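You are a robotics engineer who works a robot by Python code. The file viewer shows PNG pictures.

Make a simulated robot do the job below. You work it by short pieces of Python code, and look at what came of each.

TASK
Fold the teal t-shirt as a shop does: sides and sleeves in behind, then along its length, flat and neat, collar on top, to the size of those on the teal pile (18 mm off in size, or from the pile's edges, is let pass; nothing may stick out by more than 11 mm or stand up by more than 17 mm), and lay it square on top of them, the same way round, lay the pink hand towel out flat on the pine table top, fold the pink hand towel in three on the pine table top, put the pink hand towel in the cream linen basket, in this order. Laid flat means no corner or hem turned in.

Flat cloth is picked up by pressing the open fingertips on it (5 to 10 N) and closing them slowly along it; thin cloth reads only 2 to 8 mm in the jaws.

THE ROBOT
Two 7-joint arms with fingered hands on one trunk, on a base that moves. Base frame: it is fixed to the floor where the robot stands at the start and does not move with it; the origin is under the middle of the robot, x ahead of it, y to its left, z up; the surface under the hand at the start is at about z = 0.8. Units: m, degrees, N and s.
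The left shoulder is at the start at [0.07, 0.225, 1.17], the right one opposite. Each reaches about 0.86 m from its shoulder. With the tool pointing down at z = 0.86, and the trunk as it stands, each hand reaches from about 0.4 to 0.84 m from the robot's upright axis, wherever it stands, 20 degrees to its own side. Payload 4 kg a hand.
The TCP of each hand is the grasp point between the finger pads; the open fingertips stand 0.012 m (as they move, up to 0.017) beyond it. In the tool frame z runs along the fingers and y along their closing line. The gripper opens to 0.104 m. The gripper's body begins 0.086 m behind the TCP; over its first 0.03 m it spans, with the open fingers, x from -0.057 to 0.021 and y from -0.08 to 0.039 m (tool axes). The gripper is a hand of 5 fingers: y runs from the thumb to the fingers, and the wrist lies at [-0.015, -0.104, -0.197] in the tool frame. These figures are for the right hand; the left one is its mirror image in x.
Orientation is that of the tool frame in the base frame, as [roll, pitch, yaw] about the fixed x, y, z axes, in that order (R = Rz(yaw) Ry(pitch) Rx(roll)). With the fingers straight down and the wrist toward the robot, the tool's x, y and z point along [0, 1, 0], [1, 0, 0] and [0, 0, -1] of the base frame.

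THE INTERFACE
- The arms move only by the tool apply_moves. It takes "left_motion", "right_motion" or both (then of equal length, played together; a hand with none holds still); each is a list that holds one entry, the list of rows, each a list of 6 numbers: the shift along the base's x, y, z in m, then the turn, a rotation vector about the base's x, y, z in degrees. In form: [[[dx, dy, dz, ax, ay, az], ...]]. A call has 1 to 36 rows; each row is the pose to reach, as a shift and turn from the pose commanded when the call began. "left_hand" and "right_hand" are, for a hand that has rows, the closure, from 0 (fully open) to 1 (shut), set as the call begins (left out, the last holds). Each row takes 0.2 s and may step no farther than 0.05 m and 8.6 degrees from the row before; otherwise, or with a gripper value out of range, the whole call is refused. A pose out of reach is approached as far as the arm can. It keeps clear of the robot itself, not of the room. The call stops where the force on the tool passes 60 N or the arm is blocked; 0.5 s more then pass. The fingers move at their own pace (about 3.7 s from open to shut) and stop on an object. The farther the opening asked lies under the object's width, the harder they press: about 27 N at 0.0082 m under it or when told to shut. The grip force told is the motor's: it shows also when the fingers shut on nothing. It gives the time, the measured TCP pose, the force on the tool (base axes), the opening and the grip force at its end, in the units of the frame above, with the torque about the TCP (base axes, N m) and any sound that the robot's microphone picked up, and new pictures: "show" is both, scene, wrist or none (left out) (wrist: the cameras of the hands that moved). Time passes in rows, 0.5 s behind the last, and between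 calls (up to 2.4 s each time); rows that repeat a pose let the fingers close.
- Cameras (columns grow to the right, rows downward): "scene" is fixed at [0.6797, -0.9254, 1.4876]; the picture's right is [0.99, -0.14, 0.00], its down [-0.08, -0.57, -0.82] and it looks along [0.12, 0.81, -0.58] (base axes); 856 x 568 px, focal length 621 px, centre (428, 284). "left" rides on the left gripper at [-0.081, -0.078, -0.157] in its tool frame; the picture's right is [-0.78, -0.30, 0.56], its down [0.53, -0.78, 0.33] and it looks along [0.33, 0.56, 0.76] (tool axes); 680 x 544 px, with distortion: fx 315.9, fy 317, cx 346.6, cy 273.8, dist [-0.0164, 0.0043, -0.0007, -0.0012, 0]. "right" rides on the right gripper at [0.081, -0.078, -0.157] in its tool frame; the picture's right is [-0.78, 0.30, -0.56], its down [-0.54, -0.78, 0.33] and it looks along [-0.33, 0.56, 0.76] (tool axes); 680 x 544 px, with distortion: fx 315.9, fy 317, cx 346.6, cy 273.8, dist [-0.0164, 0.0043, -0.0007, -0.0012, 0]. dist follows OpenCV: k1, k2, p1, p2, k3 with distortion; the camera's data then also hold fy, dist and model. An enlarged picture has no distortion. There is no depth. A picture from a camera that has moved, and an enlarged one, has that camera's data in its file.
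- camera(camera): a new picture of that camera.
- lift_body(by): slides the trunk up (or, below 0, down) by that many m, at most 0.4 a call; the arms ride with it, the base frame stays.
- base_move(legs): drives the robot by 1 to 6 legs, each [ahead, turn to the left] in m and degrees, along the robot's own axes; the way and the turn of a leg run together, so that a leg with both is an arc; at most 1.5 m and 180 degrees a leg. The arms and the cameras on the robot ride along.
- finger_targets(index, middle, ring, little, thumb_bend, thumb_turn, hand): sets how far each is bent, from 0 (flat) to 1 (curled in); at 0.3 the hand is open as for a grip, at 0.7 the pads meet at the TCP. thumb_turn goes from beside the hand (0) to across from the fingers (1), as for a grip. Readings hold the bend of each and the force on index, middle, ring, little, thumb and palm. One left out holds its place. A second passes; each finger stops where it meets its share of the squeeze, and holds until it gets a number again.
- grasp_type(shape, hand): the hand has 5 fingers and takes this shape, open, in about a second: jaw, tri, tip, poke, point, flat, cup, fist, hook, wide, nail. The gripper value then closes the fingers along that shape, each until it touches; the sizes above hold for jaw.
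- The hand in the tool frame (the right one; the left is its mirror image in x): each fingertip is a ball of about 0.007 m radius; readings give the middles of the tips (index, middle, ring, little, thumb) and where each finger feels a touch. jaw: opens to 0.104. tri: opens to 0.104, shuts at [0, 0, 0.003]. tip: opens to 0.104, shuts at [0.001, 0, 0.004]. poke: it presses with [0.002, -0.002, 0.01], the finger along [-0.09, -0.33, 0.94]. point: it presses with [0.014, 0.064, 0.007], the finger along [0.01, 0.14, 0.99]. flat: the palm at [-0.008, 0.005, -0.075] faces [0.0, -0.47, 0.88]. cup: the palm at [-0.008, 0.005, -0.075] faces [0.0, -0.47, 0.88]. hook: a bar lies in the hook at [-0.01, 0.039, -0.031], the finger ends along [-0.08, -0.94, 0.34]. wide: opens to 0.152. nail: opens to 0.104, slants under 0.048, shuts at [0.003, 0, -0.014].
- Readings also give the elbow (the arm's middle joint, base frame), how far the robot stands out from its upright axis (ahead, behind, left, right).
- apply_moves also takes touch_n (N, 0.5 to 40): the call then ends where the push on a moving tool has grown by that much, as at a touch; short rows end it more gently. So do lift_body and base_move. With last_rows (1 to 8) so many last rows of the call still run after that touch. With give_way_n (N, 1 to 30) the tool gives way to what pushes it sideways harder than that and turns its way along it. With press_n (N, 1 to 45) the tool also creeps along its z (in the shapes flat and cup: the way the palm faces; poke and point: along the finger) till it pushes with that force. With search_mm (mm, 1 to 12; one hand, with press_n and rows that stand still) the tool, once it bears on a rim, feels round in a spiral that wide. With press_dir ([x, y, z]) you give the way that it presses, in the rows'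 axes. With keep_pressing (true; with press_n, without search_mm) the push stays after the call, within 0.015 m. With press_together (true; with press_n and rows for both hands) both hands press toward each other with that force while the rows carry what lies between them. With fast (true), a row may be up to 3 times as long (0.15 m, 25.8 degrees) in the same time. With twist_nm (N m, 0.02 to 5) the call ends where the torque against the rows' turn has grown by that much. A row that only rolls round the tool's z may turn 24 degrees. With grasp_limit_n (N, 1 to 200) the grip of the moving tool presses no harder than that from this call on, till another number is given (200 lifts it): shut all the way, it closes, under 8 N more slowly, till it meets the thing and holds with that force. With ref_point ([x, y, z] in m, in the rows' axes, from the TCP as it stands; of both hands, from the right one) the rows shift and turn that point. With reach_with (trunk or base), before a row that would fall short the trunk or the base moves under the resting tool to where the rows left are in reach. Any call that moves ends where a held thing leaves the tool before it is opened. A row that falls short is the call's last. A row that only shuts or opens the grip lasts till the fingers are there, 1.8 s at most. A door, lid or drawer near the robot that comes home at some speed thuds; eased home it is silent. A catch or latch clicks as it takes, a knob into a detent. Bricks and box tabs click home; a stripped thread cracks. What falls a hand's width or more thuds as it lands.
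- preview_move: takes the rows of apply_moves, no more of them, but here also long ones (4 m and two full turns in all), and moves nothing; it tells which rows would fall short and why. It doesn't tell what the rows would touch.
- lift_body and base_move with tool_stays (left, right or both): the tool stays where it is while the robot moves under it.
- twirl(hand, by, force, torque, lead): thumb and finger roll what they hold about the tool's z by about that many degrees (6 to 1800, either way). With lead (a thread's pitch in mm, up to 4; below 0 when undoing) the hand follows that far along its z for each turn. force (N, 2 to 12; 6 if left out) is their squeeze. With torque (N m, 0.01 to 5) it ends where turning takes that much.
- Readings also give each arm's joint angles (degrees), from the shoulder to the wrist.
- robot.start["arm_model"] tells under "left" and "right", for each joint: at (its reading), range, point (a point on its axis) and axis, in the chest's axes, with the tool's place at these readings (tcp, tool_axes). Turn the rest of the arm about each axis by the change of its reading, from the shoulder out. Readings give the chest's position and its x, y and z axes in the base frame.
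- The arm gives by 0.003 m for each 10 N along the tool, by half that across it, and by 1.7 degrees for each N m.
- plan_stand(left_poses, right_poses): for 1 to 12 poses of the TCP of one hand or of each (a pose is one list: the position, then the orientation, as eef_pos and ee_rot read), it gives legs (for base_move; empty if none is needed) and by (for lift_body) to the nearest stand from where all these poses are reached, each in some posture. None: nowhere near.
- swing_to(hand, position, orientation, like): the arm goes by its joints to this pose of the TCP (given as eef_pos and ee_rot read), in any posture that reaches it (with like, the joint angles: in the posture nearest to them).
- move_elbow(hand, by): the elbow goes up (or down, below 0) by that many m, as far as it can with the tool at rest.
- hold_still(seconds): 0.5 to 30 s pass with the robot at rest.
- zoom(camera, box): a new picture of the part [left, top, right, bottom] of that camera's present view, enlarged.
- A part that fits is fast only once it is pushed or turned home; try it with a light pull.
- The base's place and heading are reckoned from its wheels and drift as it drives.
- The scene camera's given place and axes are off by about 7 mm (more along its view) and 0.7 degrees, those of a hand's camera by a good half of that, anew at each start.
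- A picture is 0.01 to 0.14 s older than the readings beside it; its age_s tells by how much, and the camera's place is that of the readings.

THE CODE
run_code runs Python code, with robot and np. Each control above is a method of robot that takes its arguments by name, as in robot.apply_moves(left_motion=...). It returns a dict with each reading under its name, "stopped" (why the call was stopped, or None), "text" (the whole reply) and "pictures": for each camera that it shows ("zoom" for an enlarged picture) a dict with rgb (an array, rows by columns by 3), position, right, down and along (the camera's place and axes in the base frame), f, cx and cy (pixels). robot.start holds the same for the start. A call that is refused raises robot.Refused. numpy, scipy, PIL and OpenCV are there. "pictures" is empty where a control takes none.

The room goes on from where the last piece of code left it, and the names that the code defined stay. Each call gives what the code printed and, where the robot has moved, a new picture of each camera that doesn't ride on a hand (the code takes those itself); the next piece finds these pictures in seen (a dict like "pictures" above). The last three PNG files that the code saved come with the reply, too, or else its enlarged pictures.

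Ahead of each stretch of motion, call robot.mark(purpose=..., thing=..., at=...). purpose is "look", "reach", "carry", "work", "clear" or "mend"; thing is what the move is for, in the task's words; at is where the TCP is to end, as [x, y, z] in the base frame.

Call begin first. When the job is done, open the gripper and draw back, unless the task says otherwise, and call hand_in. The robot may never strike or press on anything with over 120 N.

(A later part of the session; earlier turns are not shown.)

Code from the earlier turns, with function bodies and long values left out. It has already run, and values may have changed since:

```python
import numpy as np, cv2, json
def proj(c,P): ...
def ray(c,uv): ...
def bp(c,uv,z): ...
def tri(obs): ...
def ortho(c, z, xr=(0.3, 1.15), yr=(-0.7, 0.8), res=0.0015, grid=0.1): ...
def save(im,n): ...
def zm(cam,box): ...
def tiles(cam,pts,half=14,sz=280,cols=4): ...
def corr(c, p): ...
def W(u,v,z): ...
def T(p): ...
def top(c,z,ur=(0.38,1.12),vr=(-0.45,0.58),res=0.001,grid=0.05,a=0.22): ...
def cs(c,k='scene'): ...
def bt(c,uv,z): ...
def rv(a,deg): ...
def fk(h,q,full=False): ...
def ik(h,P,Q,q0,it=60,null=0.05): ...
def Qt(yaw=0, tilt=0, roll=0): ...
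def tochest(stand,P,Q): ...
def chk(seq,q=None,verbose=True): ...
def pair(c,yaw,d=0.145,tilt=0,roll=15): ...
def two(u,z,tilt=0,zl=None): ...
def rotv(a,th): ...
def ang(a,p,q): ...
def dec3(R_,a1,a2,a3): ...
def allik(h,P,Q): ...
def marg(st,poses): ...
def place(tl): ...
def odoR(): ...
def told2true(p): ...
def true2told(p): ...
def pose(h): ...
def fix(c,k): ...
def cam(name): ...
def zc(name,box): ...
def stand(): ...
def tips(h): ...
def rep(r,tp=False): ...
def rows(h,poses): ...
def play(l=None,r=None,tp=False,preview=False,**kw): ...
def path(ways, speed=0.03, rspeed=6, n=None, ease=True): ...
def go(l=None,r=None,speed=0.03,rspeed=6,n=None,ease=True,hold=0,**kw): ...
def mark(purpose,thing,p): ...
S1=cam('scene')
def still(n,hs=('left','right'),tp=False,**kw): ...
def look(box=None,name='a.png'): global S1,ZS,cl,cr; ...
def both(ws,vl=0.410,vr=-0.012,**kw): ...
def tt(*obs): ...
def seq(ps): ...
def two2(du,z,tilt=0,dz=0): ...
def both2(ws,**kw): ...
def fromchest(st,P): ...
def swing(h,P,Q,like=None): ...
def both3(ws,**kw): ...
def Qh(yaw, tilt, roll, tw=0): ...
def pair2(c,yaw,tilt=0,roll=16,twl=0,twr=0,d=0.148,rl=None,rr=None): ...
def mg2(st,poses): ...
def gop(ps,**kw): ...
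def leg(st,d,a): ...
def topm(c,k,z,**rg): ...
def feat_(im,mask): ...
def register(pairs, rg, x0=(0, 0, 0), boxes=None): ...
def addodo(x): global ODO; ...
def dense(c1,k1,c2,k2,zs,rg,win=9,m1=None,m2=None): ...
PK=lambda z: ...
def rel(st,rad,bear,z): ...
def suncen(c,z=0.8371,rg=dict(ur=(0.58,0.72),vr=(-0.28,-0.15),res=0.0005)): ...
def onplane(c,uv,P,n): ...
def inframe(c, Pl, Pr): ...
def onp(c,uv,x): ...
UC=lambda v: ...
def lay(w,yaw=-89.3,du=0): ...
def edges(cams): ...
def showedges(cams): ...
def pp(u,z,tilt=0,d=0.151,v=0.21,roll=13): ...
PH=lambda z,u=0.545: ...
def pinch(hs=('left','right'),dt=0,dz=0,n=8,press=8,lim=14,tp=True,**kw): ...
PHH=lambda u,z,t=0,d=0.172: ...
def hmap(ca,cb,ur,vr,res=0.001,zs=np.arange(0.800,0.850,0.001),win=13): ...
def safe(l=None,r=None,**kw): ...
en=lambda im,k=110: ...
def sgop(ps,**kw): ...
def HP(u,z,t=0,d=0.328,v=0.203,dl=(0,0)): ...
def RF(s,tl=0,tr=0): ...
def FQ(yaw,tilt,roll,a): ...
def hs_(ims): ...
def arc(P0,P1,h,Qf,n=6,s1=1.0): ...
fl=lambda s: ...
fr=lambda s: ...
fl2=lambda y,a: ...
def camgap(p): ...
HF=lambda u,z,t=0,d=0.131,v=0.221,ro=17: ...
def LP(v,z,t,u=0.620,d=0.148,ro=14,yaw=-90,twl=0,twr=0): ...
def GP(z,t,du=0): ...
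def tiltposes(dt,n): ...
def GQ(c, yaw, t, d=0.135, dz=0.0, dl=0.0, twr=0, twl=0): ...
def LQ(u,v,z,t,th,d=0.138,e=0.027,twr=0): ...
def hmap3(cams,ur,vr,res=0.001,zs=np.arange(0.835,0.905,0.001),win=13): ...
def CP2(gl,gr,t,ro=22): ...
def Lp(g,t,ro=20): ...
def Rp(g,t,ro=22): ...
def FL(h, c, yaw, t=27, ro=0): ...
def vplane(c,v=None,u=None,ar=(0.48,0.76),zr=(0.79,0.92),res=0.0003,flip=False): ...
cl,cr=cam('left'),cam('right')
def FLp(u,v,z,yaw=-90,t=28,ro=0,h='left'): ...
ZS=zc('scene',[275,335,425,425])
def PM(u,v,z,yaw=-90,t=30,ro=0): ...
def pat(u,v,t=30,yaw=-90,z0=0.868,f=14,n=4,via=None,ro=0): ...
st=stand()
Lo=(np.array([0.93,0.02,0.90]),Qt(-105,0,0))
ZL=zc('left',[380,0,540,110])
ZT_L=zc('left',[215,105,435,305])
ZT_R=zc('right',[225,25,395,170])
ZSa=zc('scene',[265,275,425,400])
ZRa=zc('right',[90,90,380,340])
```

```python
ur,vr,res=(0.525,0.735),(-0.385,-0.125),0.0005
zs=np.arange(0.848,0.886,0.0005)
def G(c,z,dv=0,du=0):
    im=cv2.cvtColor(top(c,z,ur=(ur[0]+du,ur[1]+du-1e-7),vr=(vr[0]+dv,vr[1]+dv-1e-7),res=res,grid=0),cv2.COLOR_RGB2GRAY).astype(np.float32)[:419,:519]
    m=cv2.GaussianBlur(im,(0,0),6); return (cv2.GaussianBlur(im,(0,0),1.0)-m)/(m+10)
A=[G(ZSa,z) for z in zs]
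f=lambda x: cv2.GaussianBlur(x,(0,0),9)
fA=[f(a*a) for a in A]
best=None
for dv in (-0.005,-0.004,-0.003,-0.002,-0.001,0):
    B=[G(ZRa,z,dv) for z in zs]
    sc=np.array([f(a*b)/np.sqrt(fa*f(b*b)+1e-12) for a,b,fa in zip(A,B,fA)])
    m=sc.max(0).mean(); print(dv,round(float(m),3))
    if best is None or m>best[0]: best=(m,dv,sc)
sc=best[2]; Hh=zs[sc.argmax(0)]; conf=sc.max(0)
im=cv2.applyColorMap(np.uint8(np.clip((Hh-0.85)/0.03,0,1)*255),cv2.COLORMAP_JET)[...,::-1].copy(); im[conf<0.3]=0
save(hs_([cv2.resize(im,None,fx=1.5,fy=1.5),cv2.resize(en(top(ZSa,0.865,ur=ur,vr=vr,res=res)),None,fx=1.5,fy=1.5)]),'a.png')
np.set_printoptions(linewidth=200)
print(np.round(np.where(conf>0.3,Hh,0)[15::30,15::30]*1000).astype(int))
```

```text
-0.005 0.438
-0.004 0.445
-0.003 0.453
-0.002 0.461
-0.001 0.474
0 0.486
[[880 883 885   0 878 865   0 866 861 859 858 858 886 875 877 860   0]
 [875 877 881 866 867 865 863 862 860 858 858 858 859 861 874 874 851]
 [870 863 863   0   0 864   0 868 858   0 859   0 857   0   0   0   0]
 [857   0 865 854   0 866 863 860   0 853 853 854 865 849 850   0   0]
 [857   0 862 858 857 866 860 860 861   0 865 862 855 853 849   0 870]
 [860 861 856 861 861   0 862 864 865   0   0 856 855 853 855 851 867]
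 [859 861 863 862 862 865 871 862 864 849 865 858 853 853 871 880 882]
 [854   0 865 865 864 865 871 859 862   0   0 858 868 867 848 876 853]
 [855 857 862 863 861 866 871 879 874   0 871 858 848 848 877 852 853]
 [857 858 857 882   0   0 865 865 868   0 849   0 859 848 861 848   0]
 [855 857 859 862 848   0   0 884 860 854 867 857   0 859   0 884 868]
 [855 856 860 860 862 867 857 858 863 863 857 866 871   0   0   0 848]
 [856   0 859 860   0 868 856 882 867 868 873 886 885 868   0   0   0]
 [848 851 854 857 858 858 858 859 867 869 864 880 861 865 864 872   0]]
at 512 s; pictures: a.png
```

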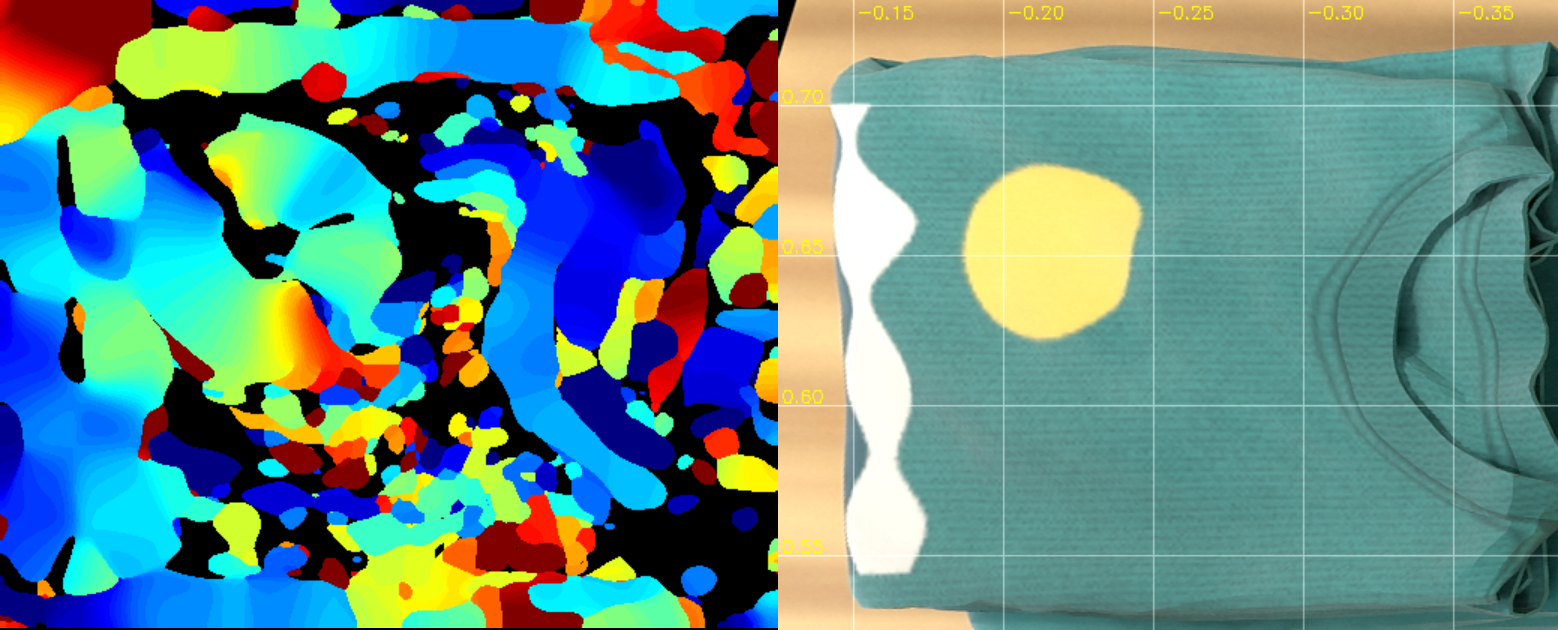

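```python
mark('work','teal t-shirt: smooth the far corner',FLp(0.70,-0.155,0.85,t=8)[0])
safe(l=[FLp(0.78,-0.14,0.93,t=5,yaw=-95),FLp(0.703,-0.170,0.895,t=8),FLp(0.701,-0.171,0.856,t=8)],speed=0.035)
Pl,Ql=pose('left')
play(l=[(Pl-[0,0,0.004],Ql)]*3+[(Pl+np.array([0,0.014*i/6,-0.004]),Ql) for i in range(1,7)],press_n=9,press_dir=[0,0,-1],tp=True)
Pl,Ql=pose('left')
safe(l=[(Pl+[0,0,0.025],Ql),(Pl+[0.03,0.03,0.06],Ql),(np.array([0.80,0.03,0.90]),Qt(-100,5,0))],speed=0.035)
look([250,265,440,425]); ZR=zc('right',[0,0,400,320]); save(hs_([en(cl['rgb']),en(ZR['rgb'])]),'a.png'); save(en(ZS['rgb']),'b.png')
```

```text
t 514.8 stopped None stand [  0.208   0.05  -53.57    1.203]
  l [ 0.6901 -0.0698  0.8285] y [-0.   -0.99  0.14] z [-0.   -0.14 -0.99] F [2.3, -0.3, 4.3] w 0.096 g 0.1 ff [0.1, 0.1, 0.1, 0.0, 0.1, 0.0] q [-29  50  14 123  68 -51 -26]
  r [ 0.4706 -0.3101  0.9702] y [ 1.   -0.    0.09] z [ 0.09  0.   -1.  ] F [-0.8, -0.3, -0.8] w 0.0176 g 0.0 ff [0.0, 0.0, 0.0, 0.0, 0.0, 0.0] q [ 106   34 -117  124   55  -37   57]
  > left joints allow a turn about the tool's z of: [190.0, -120.0]
t 517.1 stopped None stand [  0.208   0.05  -53.57    1.203]
  l [ 0.69   -0.0577  0.8172] y [-0.   -0.99  0.15] z [-0.   -0.15 -0.99] F [1.6, -4.8, 5.6] w 0.0 g 0.0 ff [0.0, 0.0, 0.1, 0.1, 0.0, 0.1] q [-33  49  16 122  70 -48 -31]
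    tips [[0.6781, -0.15, 0.8571], [0.7011, -0.1615, 0.856], [0.722, -0.1509, 0.8559], [0.7447, -0.1273, 0.8645], [0.6486, -0.1077, 0.8723]]
  r [ 0.4701 -0.3104  0.9701] y [ 1.   -0.    0.09] z [ 0.09  0.   -1.  ] F [-0.8, -0.3, -0.8] w 0.0176 g 0.0 ff [0.1, 0.1, 0.0, 0.0, 0.1, 0.0] q [ 106   34 -117  124   55  -37   57]
    tips [[0.486, -0.3105, 0.9669], [0.4623, -0.3184, 1.0164], [0.4574, -0.3348, 1.0237], [0.4568, -0.3473, 1.0307], [0.454, -0.3092, 0.9655]]
  > left joints allow a turn about the tool's z of: [190.0, -110.0]
t 519.7 stopped None stand [  0.208   0.05  -53.57    1.203]
  l [0.7995 0.0317 0.897 ] y [-0.17 -0.98  0.07] z [-0.01 -0.07 -1.  ] F [-0.2, -1.9, 1.1] w 0.0 g 0.1 ff [0.1, 0.1, 0.0, 0.0, 0.1, 0.0] q [-37  59  40 105 100 -70 -56]
  r [ 0.4707 -0.3101  0.9702] y [ 1.   -0.    0.09] z [ 0.09  0.   -1.  ] F [-0.7, -0.6, -0.7] w 0.0176 g 0.1 ff [0.0, 0.0, 0.1, 0.0, 0.1, 0.0] q [ 106   34 -117  124   55  -37   57]
  > left joints allow a turn about the tool's z of: [150.0, -130.0]
at 520 s; pictures: scene, a.png, b.png
```

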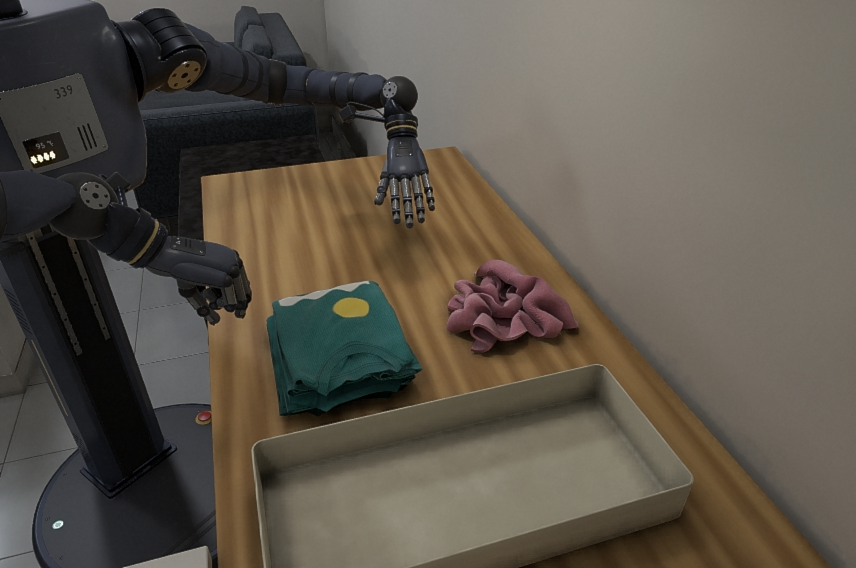

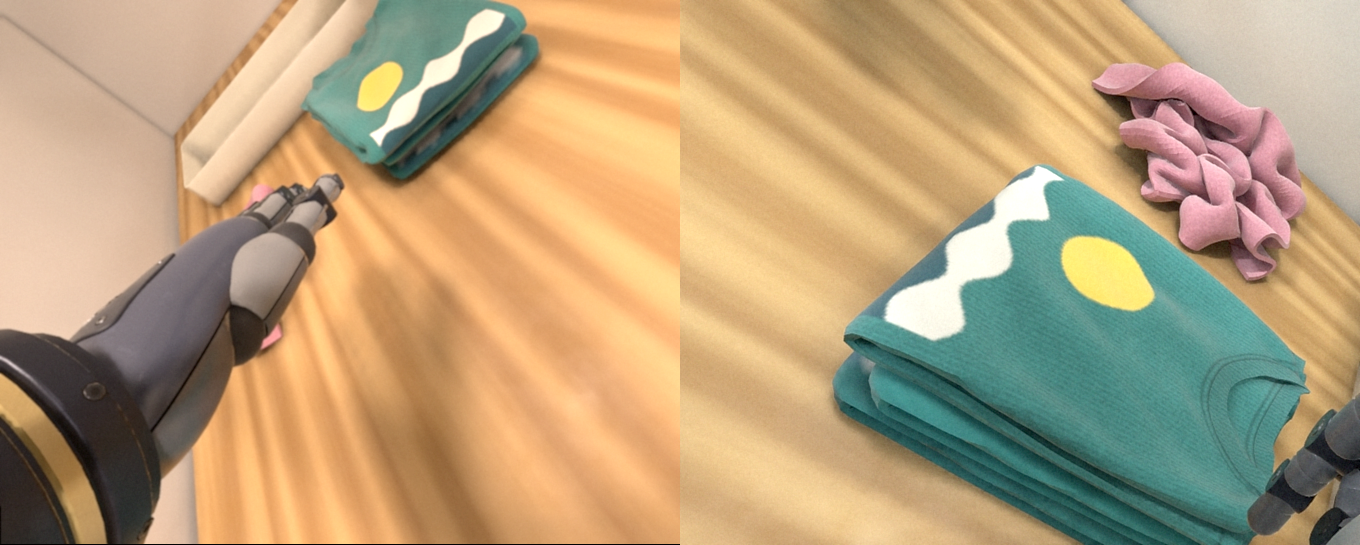

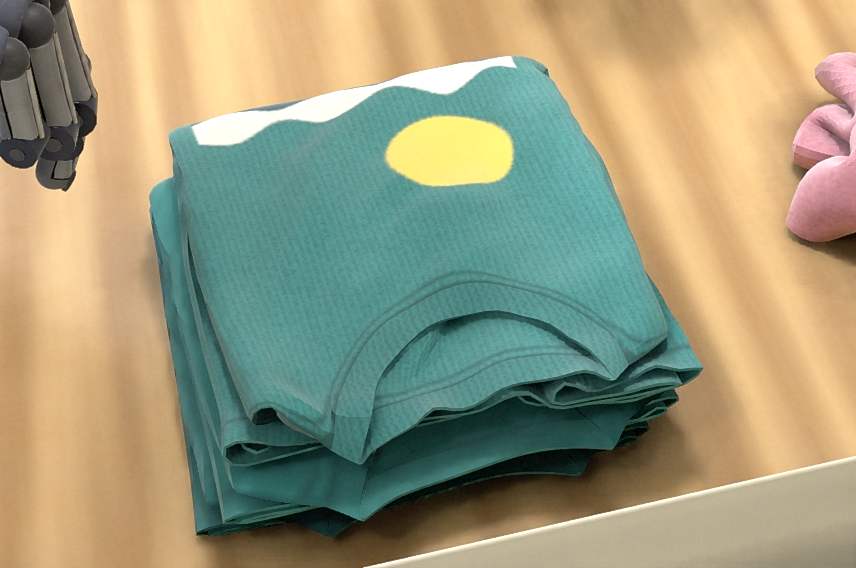

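```python
ZL=zc('left',[290,0,550,208]); ZR2=zc('right',[260,180,400,340]); ZS2=zc('scene',[275,335,425,425])
save(hs_([en(ZL['rgb']),vplane(ZL,u=0.718,ar=(-0.30,-0.10),res=0.0003)]),'a.png'); save(hs_([en(ZS2['rgb']),en(ZR2['rgb'])]),'b.png')
print('white far-front'); tt((ZS,(516,68)),(ZR,(385,181)),(cl,(370,135)))
print('white far-back'); tt((ZS,(512,57)),(ZR,(355,166)),(cl,(380,147)))
print('white near-front'); tt((ZS,(198,145)),(ZR,(253,340)),(cl,(488,9)))
print('sun'); tt((ZS,(450,151)),(ZR,(427,273)),(cl,(379,86)))
```

```text
white far-front
[ 0.6998 -0.1507  0.8674] [[-0.5, -3.3], [2.5, 1.9], [1.2, 0.8]]
white far-back
[ 0.7014 -0.1317  0.8615] [[-1.7, -3.9], [4.2, 2.1], [1.7, 1.4]]
white near-front
[ 0.5457 -0.1632  0.8636] [[1.2, -3.3], [4.4, 2.5], [2.0, -0.0]]
sun
[ 0.6552 -0.2048  0.8664] [[-1.4, -4.2], [3.9, 1.6], [1.6, 1.5]]
at 520 s; pictures: a.png, b.png
```

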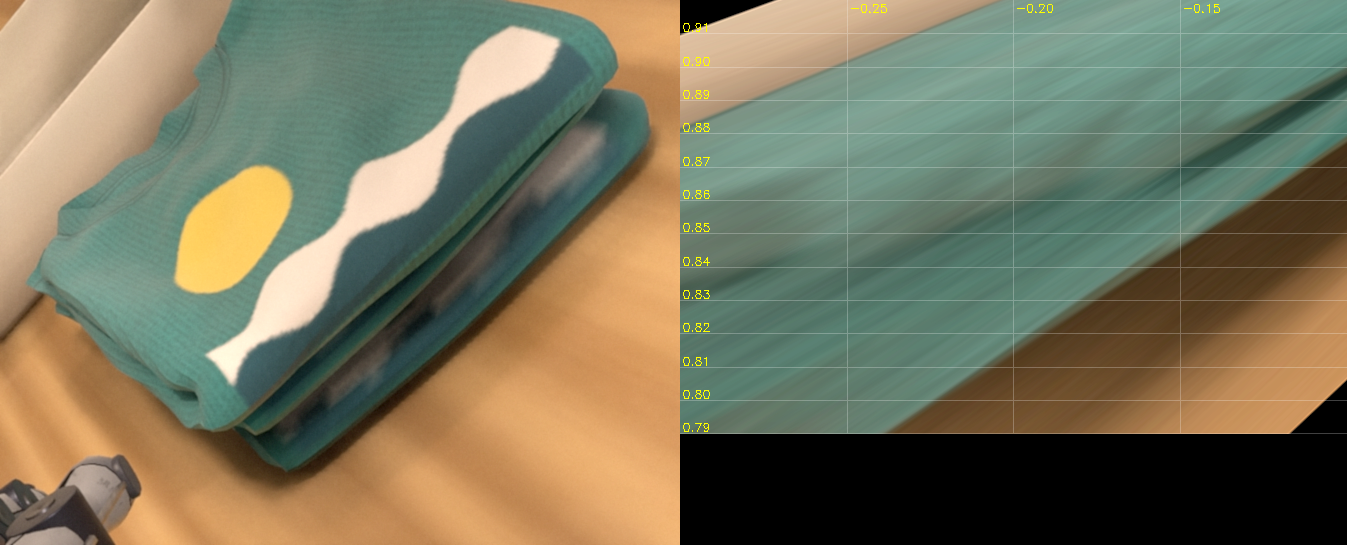

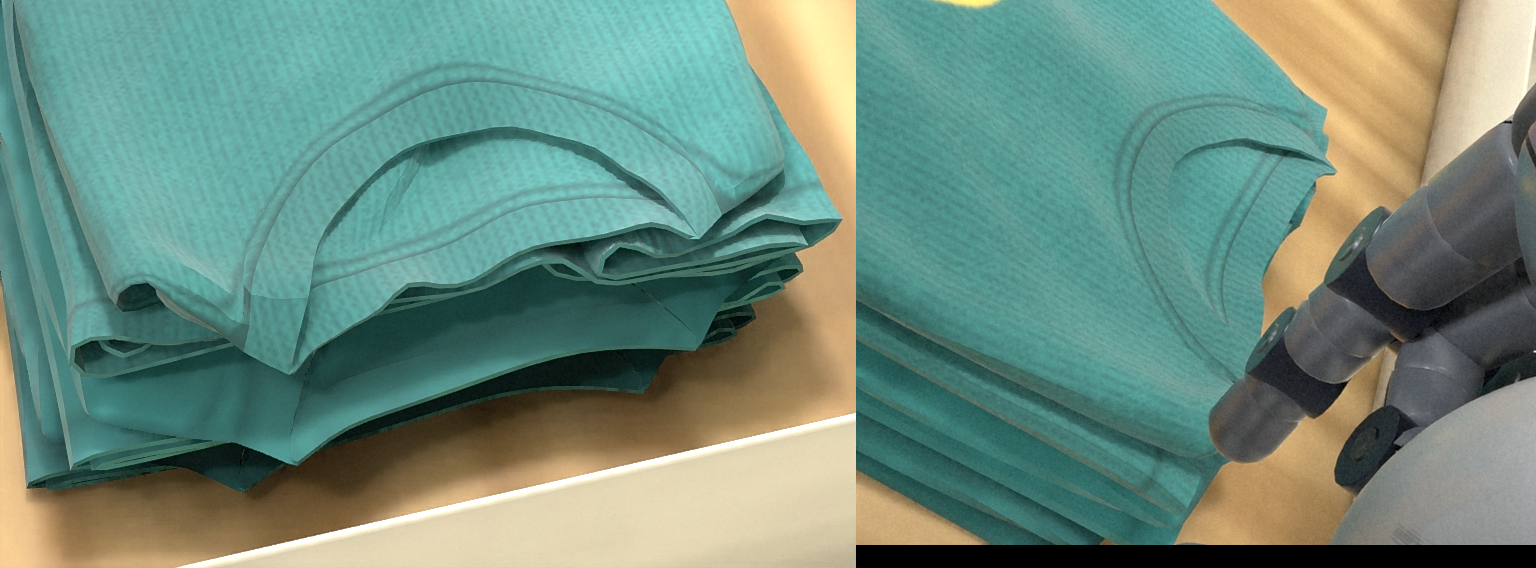

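```python
print(bt(ZS2,(135,278),0.868),bt(ZS2,(125,308),0.86),bt(ZS2,(290,372),0.858),bt(ZS2,(697,238),0.858))
Qn=Qt(-10,0,0); tg=np.array([0.570,-0.342,0.866])
print(mg2(stand(),{'left':pose('left'),'right':(tg,Qn)}))
mark('work','teal t-shirt: smooth the near shoulder',tg)
safe(r=[(np.array([0.54,-0.333,0.93]),Qt(-7,2,0)),(tg+[0,0,0.025],Qn),(tg,Qn)],speed=0.03)
Pr,Qr=pose('right')
play(r=[(Pr-[0,0,0.005],Qr)]*3+[(Pr+np.array([-0.007*i/4,-0.002*i/4,-0.005]),Qr) for i in range(1,5)],press_n=5,press_dir=[0,0,-1],tp=True)
Pr,Qr=pose('right')
safe(r=[(Pr+[0,0,0.03],Qr),(np.array([0.52,-0.325,0.95]),Qt(-3,4,0))],speed=0.03,right_hand=0.62)
look([250,265,440,425]); ZR=zc('right',[0,0,420,400]); save(hs_([en(ZS['rgb']),en(ZR['rgb'])]),'a.png')
```

```text
[ 0.549  -0.3526  0.868 ] [ 0.5455 -0.3539  0.86  ] [ 0.5808 -0.386   0.858 ] [ 0.6884 -0.3697  0.858 ]
[36, 43]
t 521.7 stopped None stand [  0.208   0.05  -53.57    1.203]
  l [0.7994 0.0316 0.896 ] y [-0.17 -0.98  0.08] z [-0.01 -0.08 -1.  ] F [0.7, -1.0, 2.7] w 0.0 g 0.0 ff [0.1, 0.0, 0.1, 0.0, 0.0, 0.0] q [-37  59  40 105  99 -70 -56]
  r [ 0.57   -0.3415  0.8661] y [ 0.99 -0.17  0.  ] z [ 0.  0. -1.] F [-0.7, 0.2, -0.2] w 0.0176 g 0.0 ff [0.0, 0.1, 0.1, 0.0, 0.1, 0.0] q [  92   15 -118   95   54  -37   60]
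  > right joints allow a turn about the tool's z of: [140.0, -10.0]
t 523.6 stopped None stand [  0.208   0.05  -53.57    1.203]
  l [0.7994 0.032  0.896 ] y [-0.17 -0.98  0.08] z [-0.01 -0.08 -1.  ] F [1.1, -0.9, 2.3] w 0.0 g 0.1 ff [0.0, 0.1, 0.0, 0.0, 0.0, 0.0] q [-37  59  40 105  99 -70 -56]
    tips [[0.7715, -0.058, 0.9286], [0.7919, -0.0723, 0.9247], [0.8148, -0.0678, 0.9276], [0.841, -0.0491, 0.9379], [0.7495, -0.0142, 0.9472]]
  r [ 0.5646 -0.3424  0.8603] y [ 0.99 -0.17  0.  ] z [ 0.  0. -1.] F [2.1, 1.2, 3.7] w 0.0185 g 0.0 ff [0.1, 0.0, 0.0, 0.0, 0.0, 0.0] q [  91   16 -118   95   52  -37   60]
    tips [[0.5814, -0.3454, 0.8569], [0.5594, -0.3496, 0.9071], [0.5525, -0.3651, 0.9148], [0.5504, -0.3774, 0.9218], [0.5491, -0.3386, 0.8566]]
  > right joints allow a turn about the tool's z of: [140.0, -10.0]
t 525.4 stopped None stand [  0.208   0.05  -53.57    1.201]
  l [0.7993 0.0317 0.8962] y [-0.17 -0.98  0.07] z [-0.01 -0.07 -1.  ] F [0.8, -1.5, 1.6] w 0.0 g 0.1 ff [0.0, 0.0, 0.1, 0.0, 0.0, 0.0] q [-37  59  40 105 100 -70 -56]
  r [ 0.5184 -0.3261  0.948 ] y [ 1.   -0.06  0.07] z [ 0.07 -0.01 -1.  ] F [-0.6, -0.2, -0.5] w 0.0417 g 0.0 ff [0.1, 0.1, 0.0, 0.0, 0.0, 0.0] q [ 102   26 -115  113   56  -38   57]
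  > right joints allow a turn about the tool's z of: [140.0, -10.0]
at 525 s; pictures: scene, b.png, a.png
```

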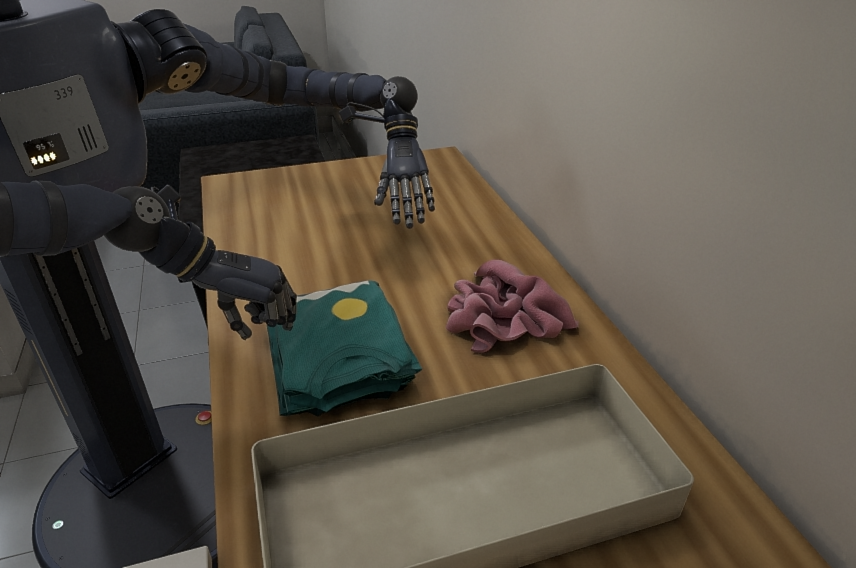

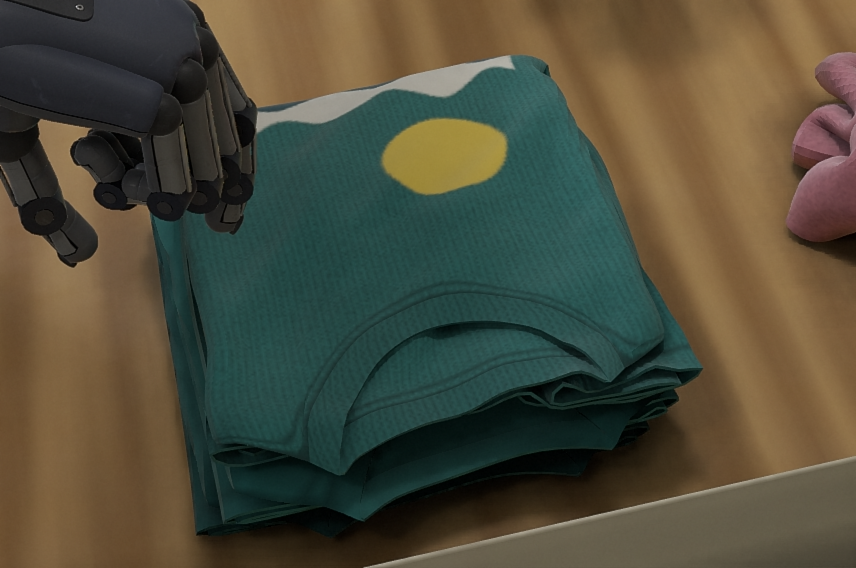

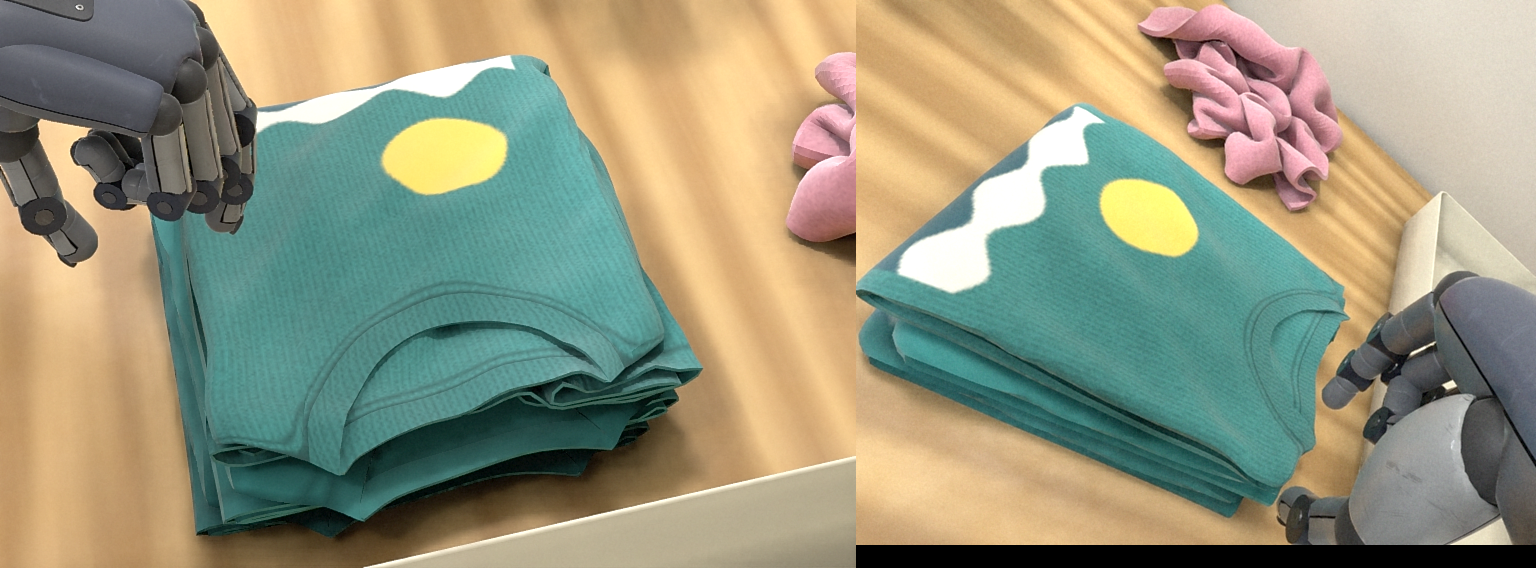

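```python
for n,a,b in (('white far-front',(514,68),(247,121)),('sun',(444,156),(293,218)),('R tip',(343,474),(459,447)),('L tip',(610,381),(494,318)),('near shoulder',(213,447),(428,488)),('far hem',(702,368),(487,285)),('pile hem near',(223,521),(414,504)),('bottom near',(198,535),(378,517)),('collar front',(445,283),(392,322))):
    print(n,end=' '); tt((ZS,a),(ZR,b))
save(hs_([en(top(c,0.858,ur=(0.48,0.78),vr=(-0.42,-0.08),res=0.0005)) for c in (ZS,ZR)]),'a.png')
save(vplane(ZR,u=0.530,ar=(-0.40,-0.10),flip=True,res=0.0003),'b.png')
```

```text
white far-front [ 0.6996 -0.1501  0.8666] [[0.9, -2.5], [0.0, 2.2]]
sun [ 0.6531 -0.2056  0.8631] [[1.0, -1.8], [-0.1, 1.5]]
R tip [ 0.5735 -0.3775  0.8449] [[-2.3, 1.8], [0.3, -1.5]]
L tip [ 0.6876 -0.371   0.86  ] [[1.7, -2.4], [-0.3, 1.4]]
near shoulder [ 0.5285 -0.3574  0.8563] [[3.6, -2.2], [-0.5, 2.6]]
far hem [ 0.7303 -0.3617  0.8481] [[2.3, -3.7], [-0.4, 2.0]]
pile hem near [ 0.5271 -0.3662  0.8234] [[2.8, -1.6], [-0.4, 1.9]]
bottom near [ 0.5158 -0.3517  0.8036] [[1.5, -0.8], [-0.2, 1.0]]
collar front [ 0.6322 -0.2925  0.8577] [[-5.1, 6.1], [0.9, -4.7]]
at 525 s; pictures: a.png, b.png
```

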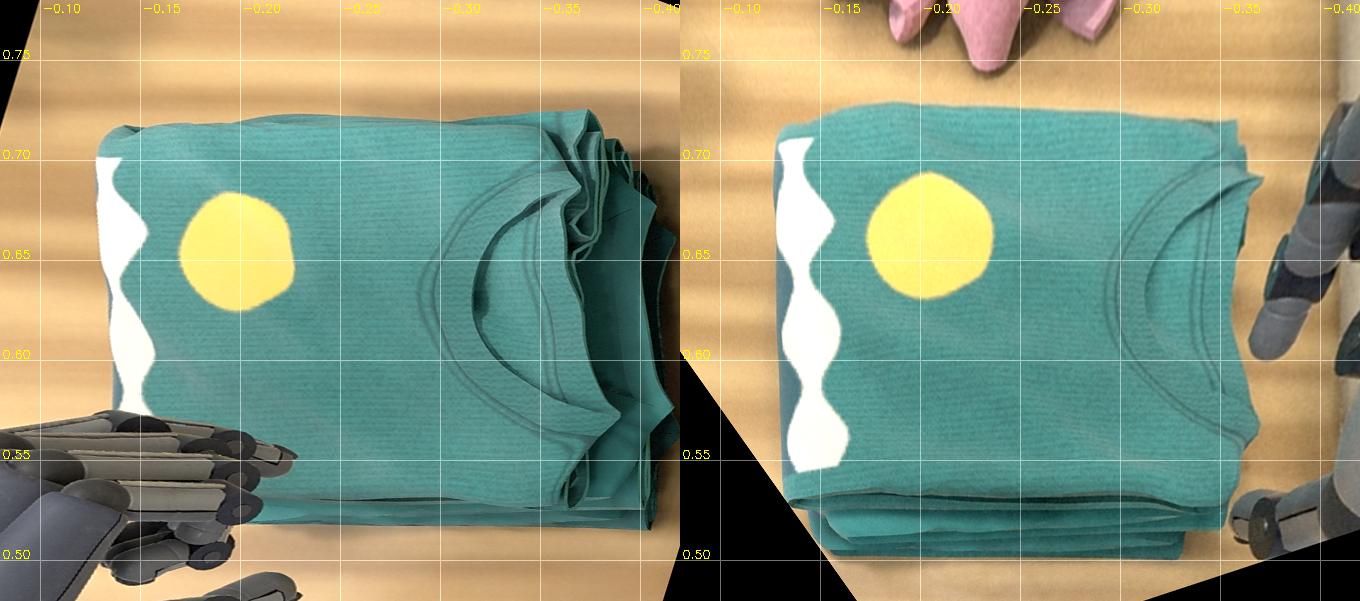

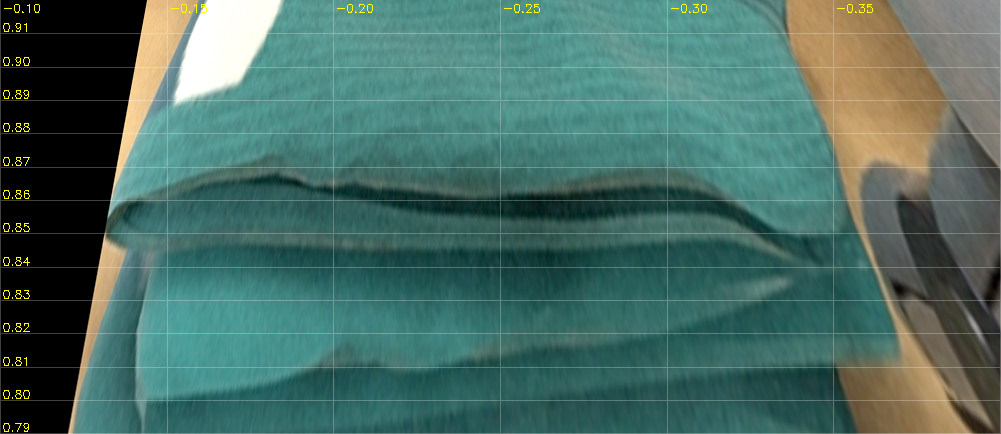

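```python
ZT_R2=zc('right',[165,0,325,135]); ZT_S=zc('scene',[440,252,585,360])
def up(im,k): return cv2.resize(im,None,fx=k,fy=k,interpolation=cv2.INTER_CUBIC)
save(up(en(ZT_S['rgb'],130),1.5),'a.png'); save(up(en(ZT_R2['rgb'],140),1.7),'b.png')
save(hs_([en(top(c,0.82,ur=(0.76,1.10),vr=(-0.38,-0.04),res=0.0006),140) for c in (ZT_S,ZT_R2)]),'c.png')
```

```text
at 525 s; pictures: a.png, b.png, c.png
```

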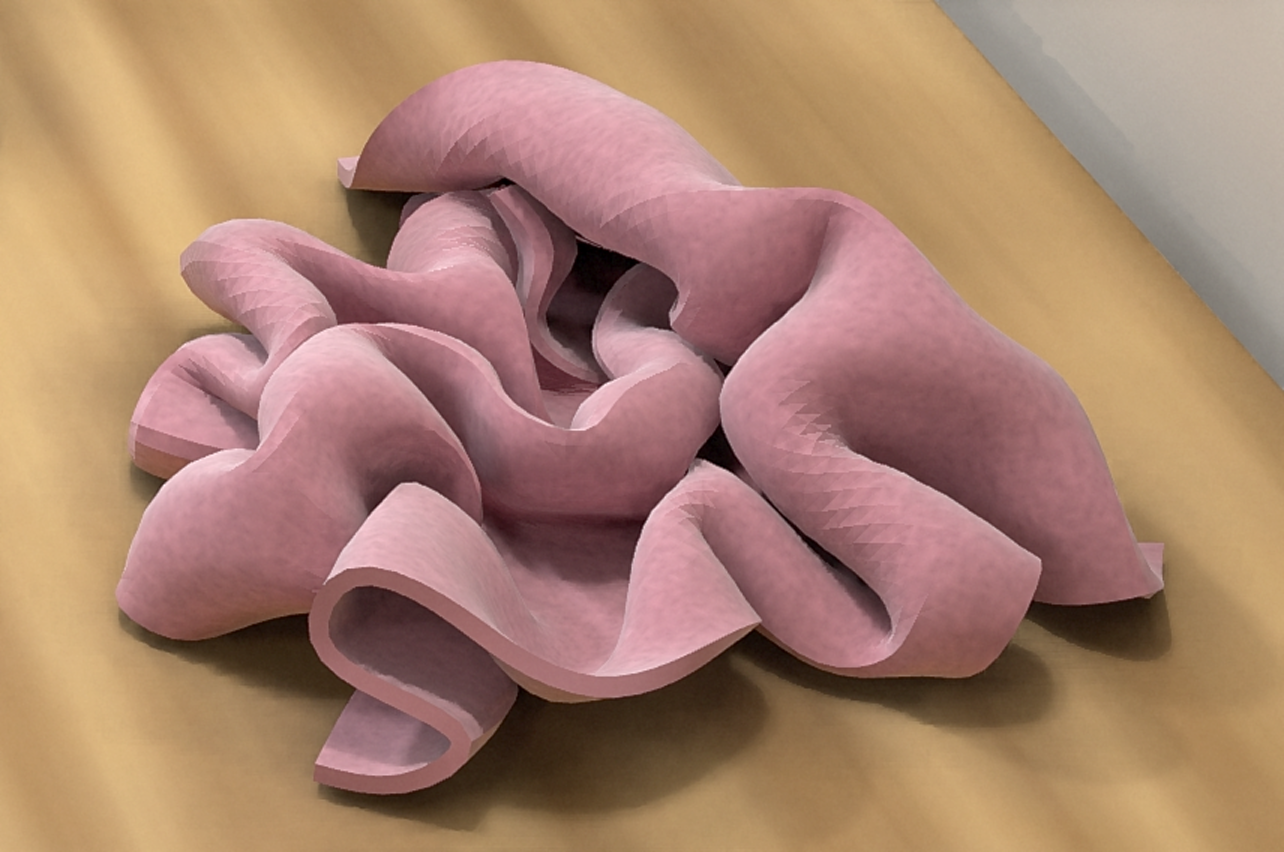

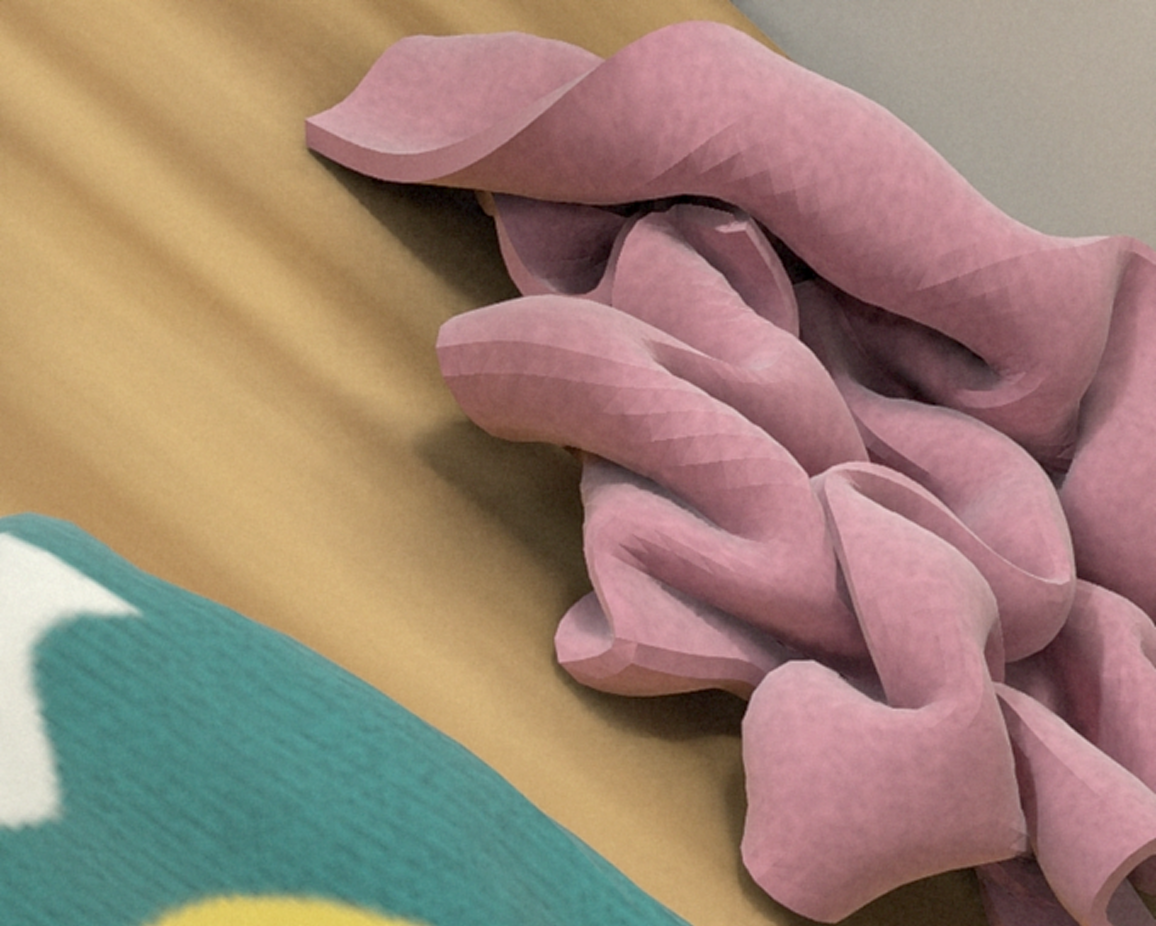

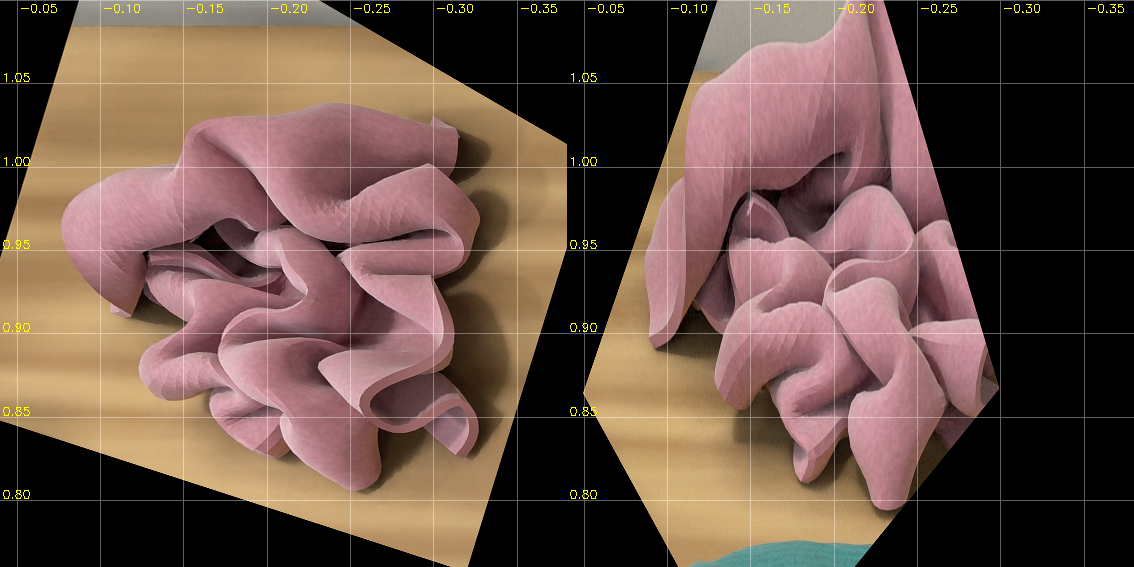

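```python
ZT_R3=zc('right',[230,40,320,140]); ZB=zc('scene',[452,312,516,358]); ZC=zc('scene',[530,295,590,345])
save(hs_([en(ZB['rgb'],130),en(ZT_R3['rgb'],140)]),'a.png'); save(en(ZC['rgb'],130),'b.png')
```

```text
at 525 s; pictures: a.png, b.png
```

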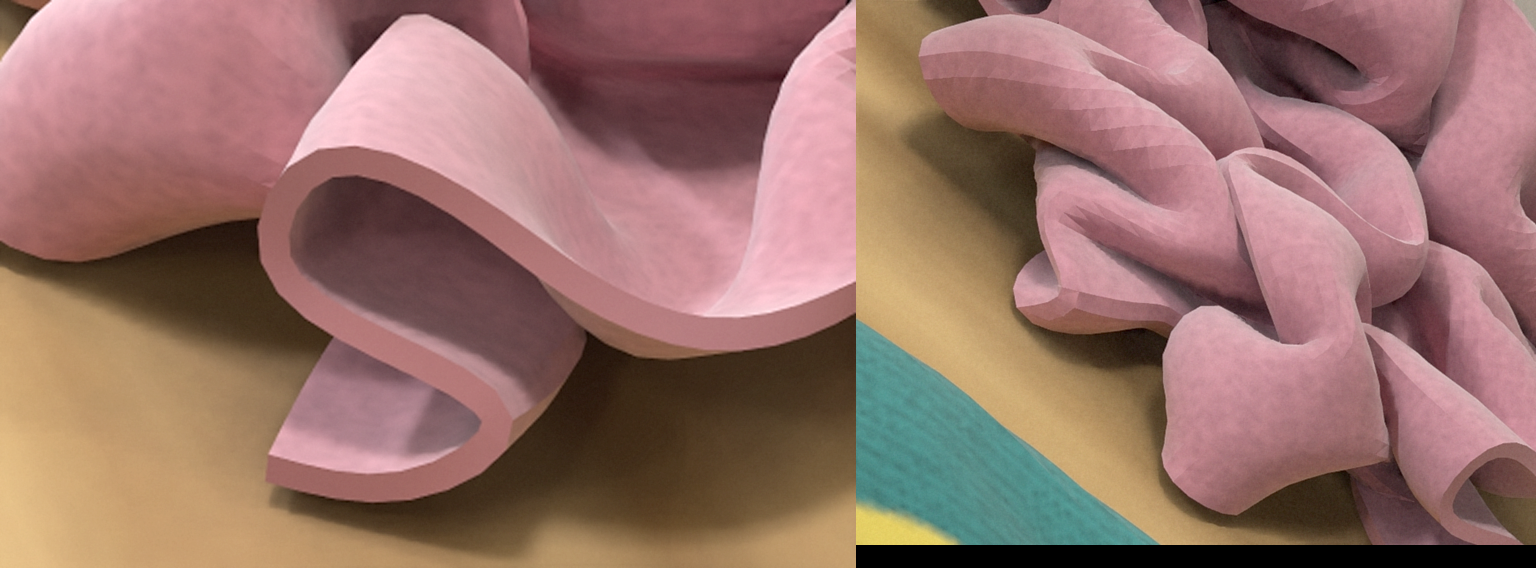

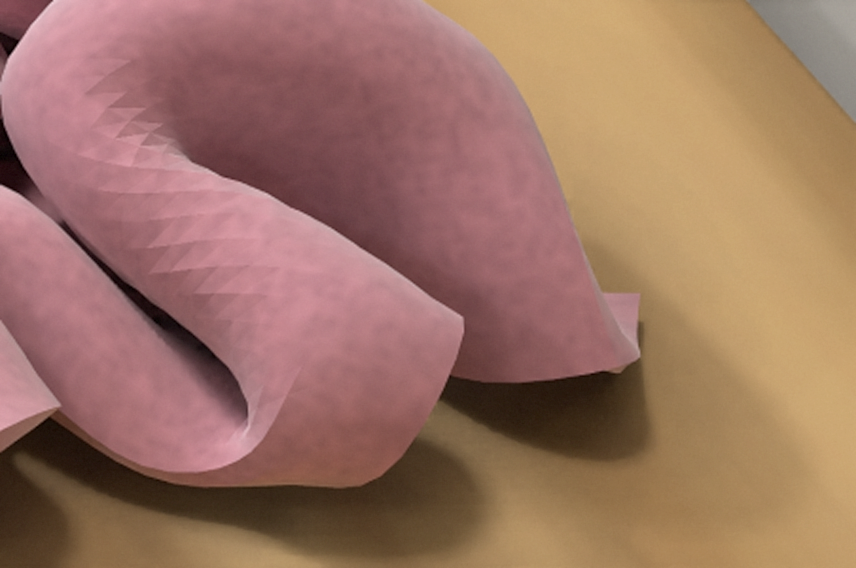

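```python
print('B corner',bt(ZB,(268,483),0.803)); tt((ZB,(268,470)),(ZT_R,(428,521)))
print('B curl'); tt((ZB,(512,420)),(ZT_R,(492,487)))
print('loop left'); tt((ZB,(260,230)),(ZT_R,(444,452)))
print('loop top'); tt((ZB,(350,147)),(ZT_R,(480,418)))
print('C tip',[bt(ZC,(630,365),z).tolist() for z in (0.81,0.82,0.83)],'shadow',bt(ZC,(635,450),0.801))
print('C corner',[bt(ZC,(640,295),z).tolist() for z in (0.806,0.815)])
print('ridge2 tip',[bt(ZC,(463,320),z).tolist() for z in (0.83,0.84,0.85)],'shadow',bt(ZC,(485,510),0.801))
print('wall foot',[bt(S1,uv,0.801).tolist() for uv in ((600,310),(700,420))])
import itertools,time
t0=time.time()
for hd,v,z in itertools.product((-55,-40,-25),(-0.05,-0.15,-0.25),(1.12,1.2)):
    st=(0.22,v,hd,z)
    print(st,[mg2(st,{'left':(np.array([1.025,-0.28,0.825]),Qt(yl,tl,0)),'right':(np.array([0.85,-0.29,0.815]),Qt(yr,tr,0))}) for yl,tl,yr,tr in ((-20,10,0,10),(-20,22,0,22),(-45,15,20,15))])
print(time.time()-t0)
```

```text
B corner [ 0.8332 -0.3006  0.803 ]
[ 0.8348 -0.297   0.8026] [[1.9, -4.4], [-0.3, 1.5]]
B curl
[ 0.8627 -0.3131  0.8185] [[3.7, -9.3], [-0.6, 3.1]]
loop left
[ 0.8372 -0.2836  0.8331] [[1.3, -3.3], [-0.2, 1.2]]
loop top
[ 0.8478 -0.2878  0.849 ] [[3.3, -9.4], [-0.7, 3.3]]
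C tip [[1.0284, -0.3041, 0.81], [1.0209, -0.3147, 0.82], [1.0134, -0.3253, 0.83]] shadow [ 1.0258 -0.313   0.801 ]
C corner [[1.0414, -0.2849, 0.806], [1.0345, -0.2947, 0.815]]
ridge2 tip [[0.9949, -0.3085, 0.83], [0.9876, -0.3194, 0.84], [0.9804, -0.3303, 0.85]] shadow [ 0.9973 -0.3189  0.801 ]
wall foot [[1.0982, -0.2624, 0.801], [1.1001, -0.5407, 0.801]]
(0.22, -0.05, -55, 1.12) [[61, -99], [61, -9], [59, -99]]
(0.22, -0.05, -55, 1.2) [[53, -99], [59, -99], [51, -99]]
(0.22, -0.15, -55, 1.12) [[57, -99], [51, -16], [62, -99]]
(0.22, -0.15, -55, 1.2) [[64, -99], [60, -99], [59, -99]]
(0.22, -0.25, -55, 1.12) [[52, -99], [47, -31], [60, -99]]
(0.22, -0.25, -55, 1.2) [[59, -99], [55, -99], [61, -99]]
(0.22, -0.05, -40, 1.12) [[43, 11], [52, 17], [43, 14]]
(0.22, -0.05, -40, 1.2) [[33, 6], [42, 13], [33, 8]]
(0.22, -0.15, -40, 1.12) [[59, 1], [62, 7], [56, 7]]
(0.22, -0.15, -40, 1.2) [[51, -3], [57, 4], [47, 1]]
(0.22, -0.25, -40, 1.12) [[61, -13], [55, -6], [61, -5]]
(0.22, -0.25, -40, 1.2) [[60, -24], [63, -10], [53, -12]]
(0.22, -0.05, -25, 1.12) [[6, 36], [27, 40], [10, 40]]
(0.22, -0.05, -25, 1.2) [[-99, 33], [6, 37], [-99, 36]]
(0.22, -0.15, -25, 1.12) [[39, 25], [49, 28], [36, 30]]
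(0.22, -0.15, -25, 1.2) [[28, 22], [38, 26], [23, 27]]
(0.22, -0.25, -25, 1.12) [[52, 11], [60, 14], [46, 18]]
(0.22, -0.25, -25, 1.2) [[44, 8], [51, 12], [36, 15]]
0.08504700660705566
at 525 s; pictures: none, as the robot has not moved
```

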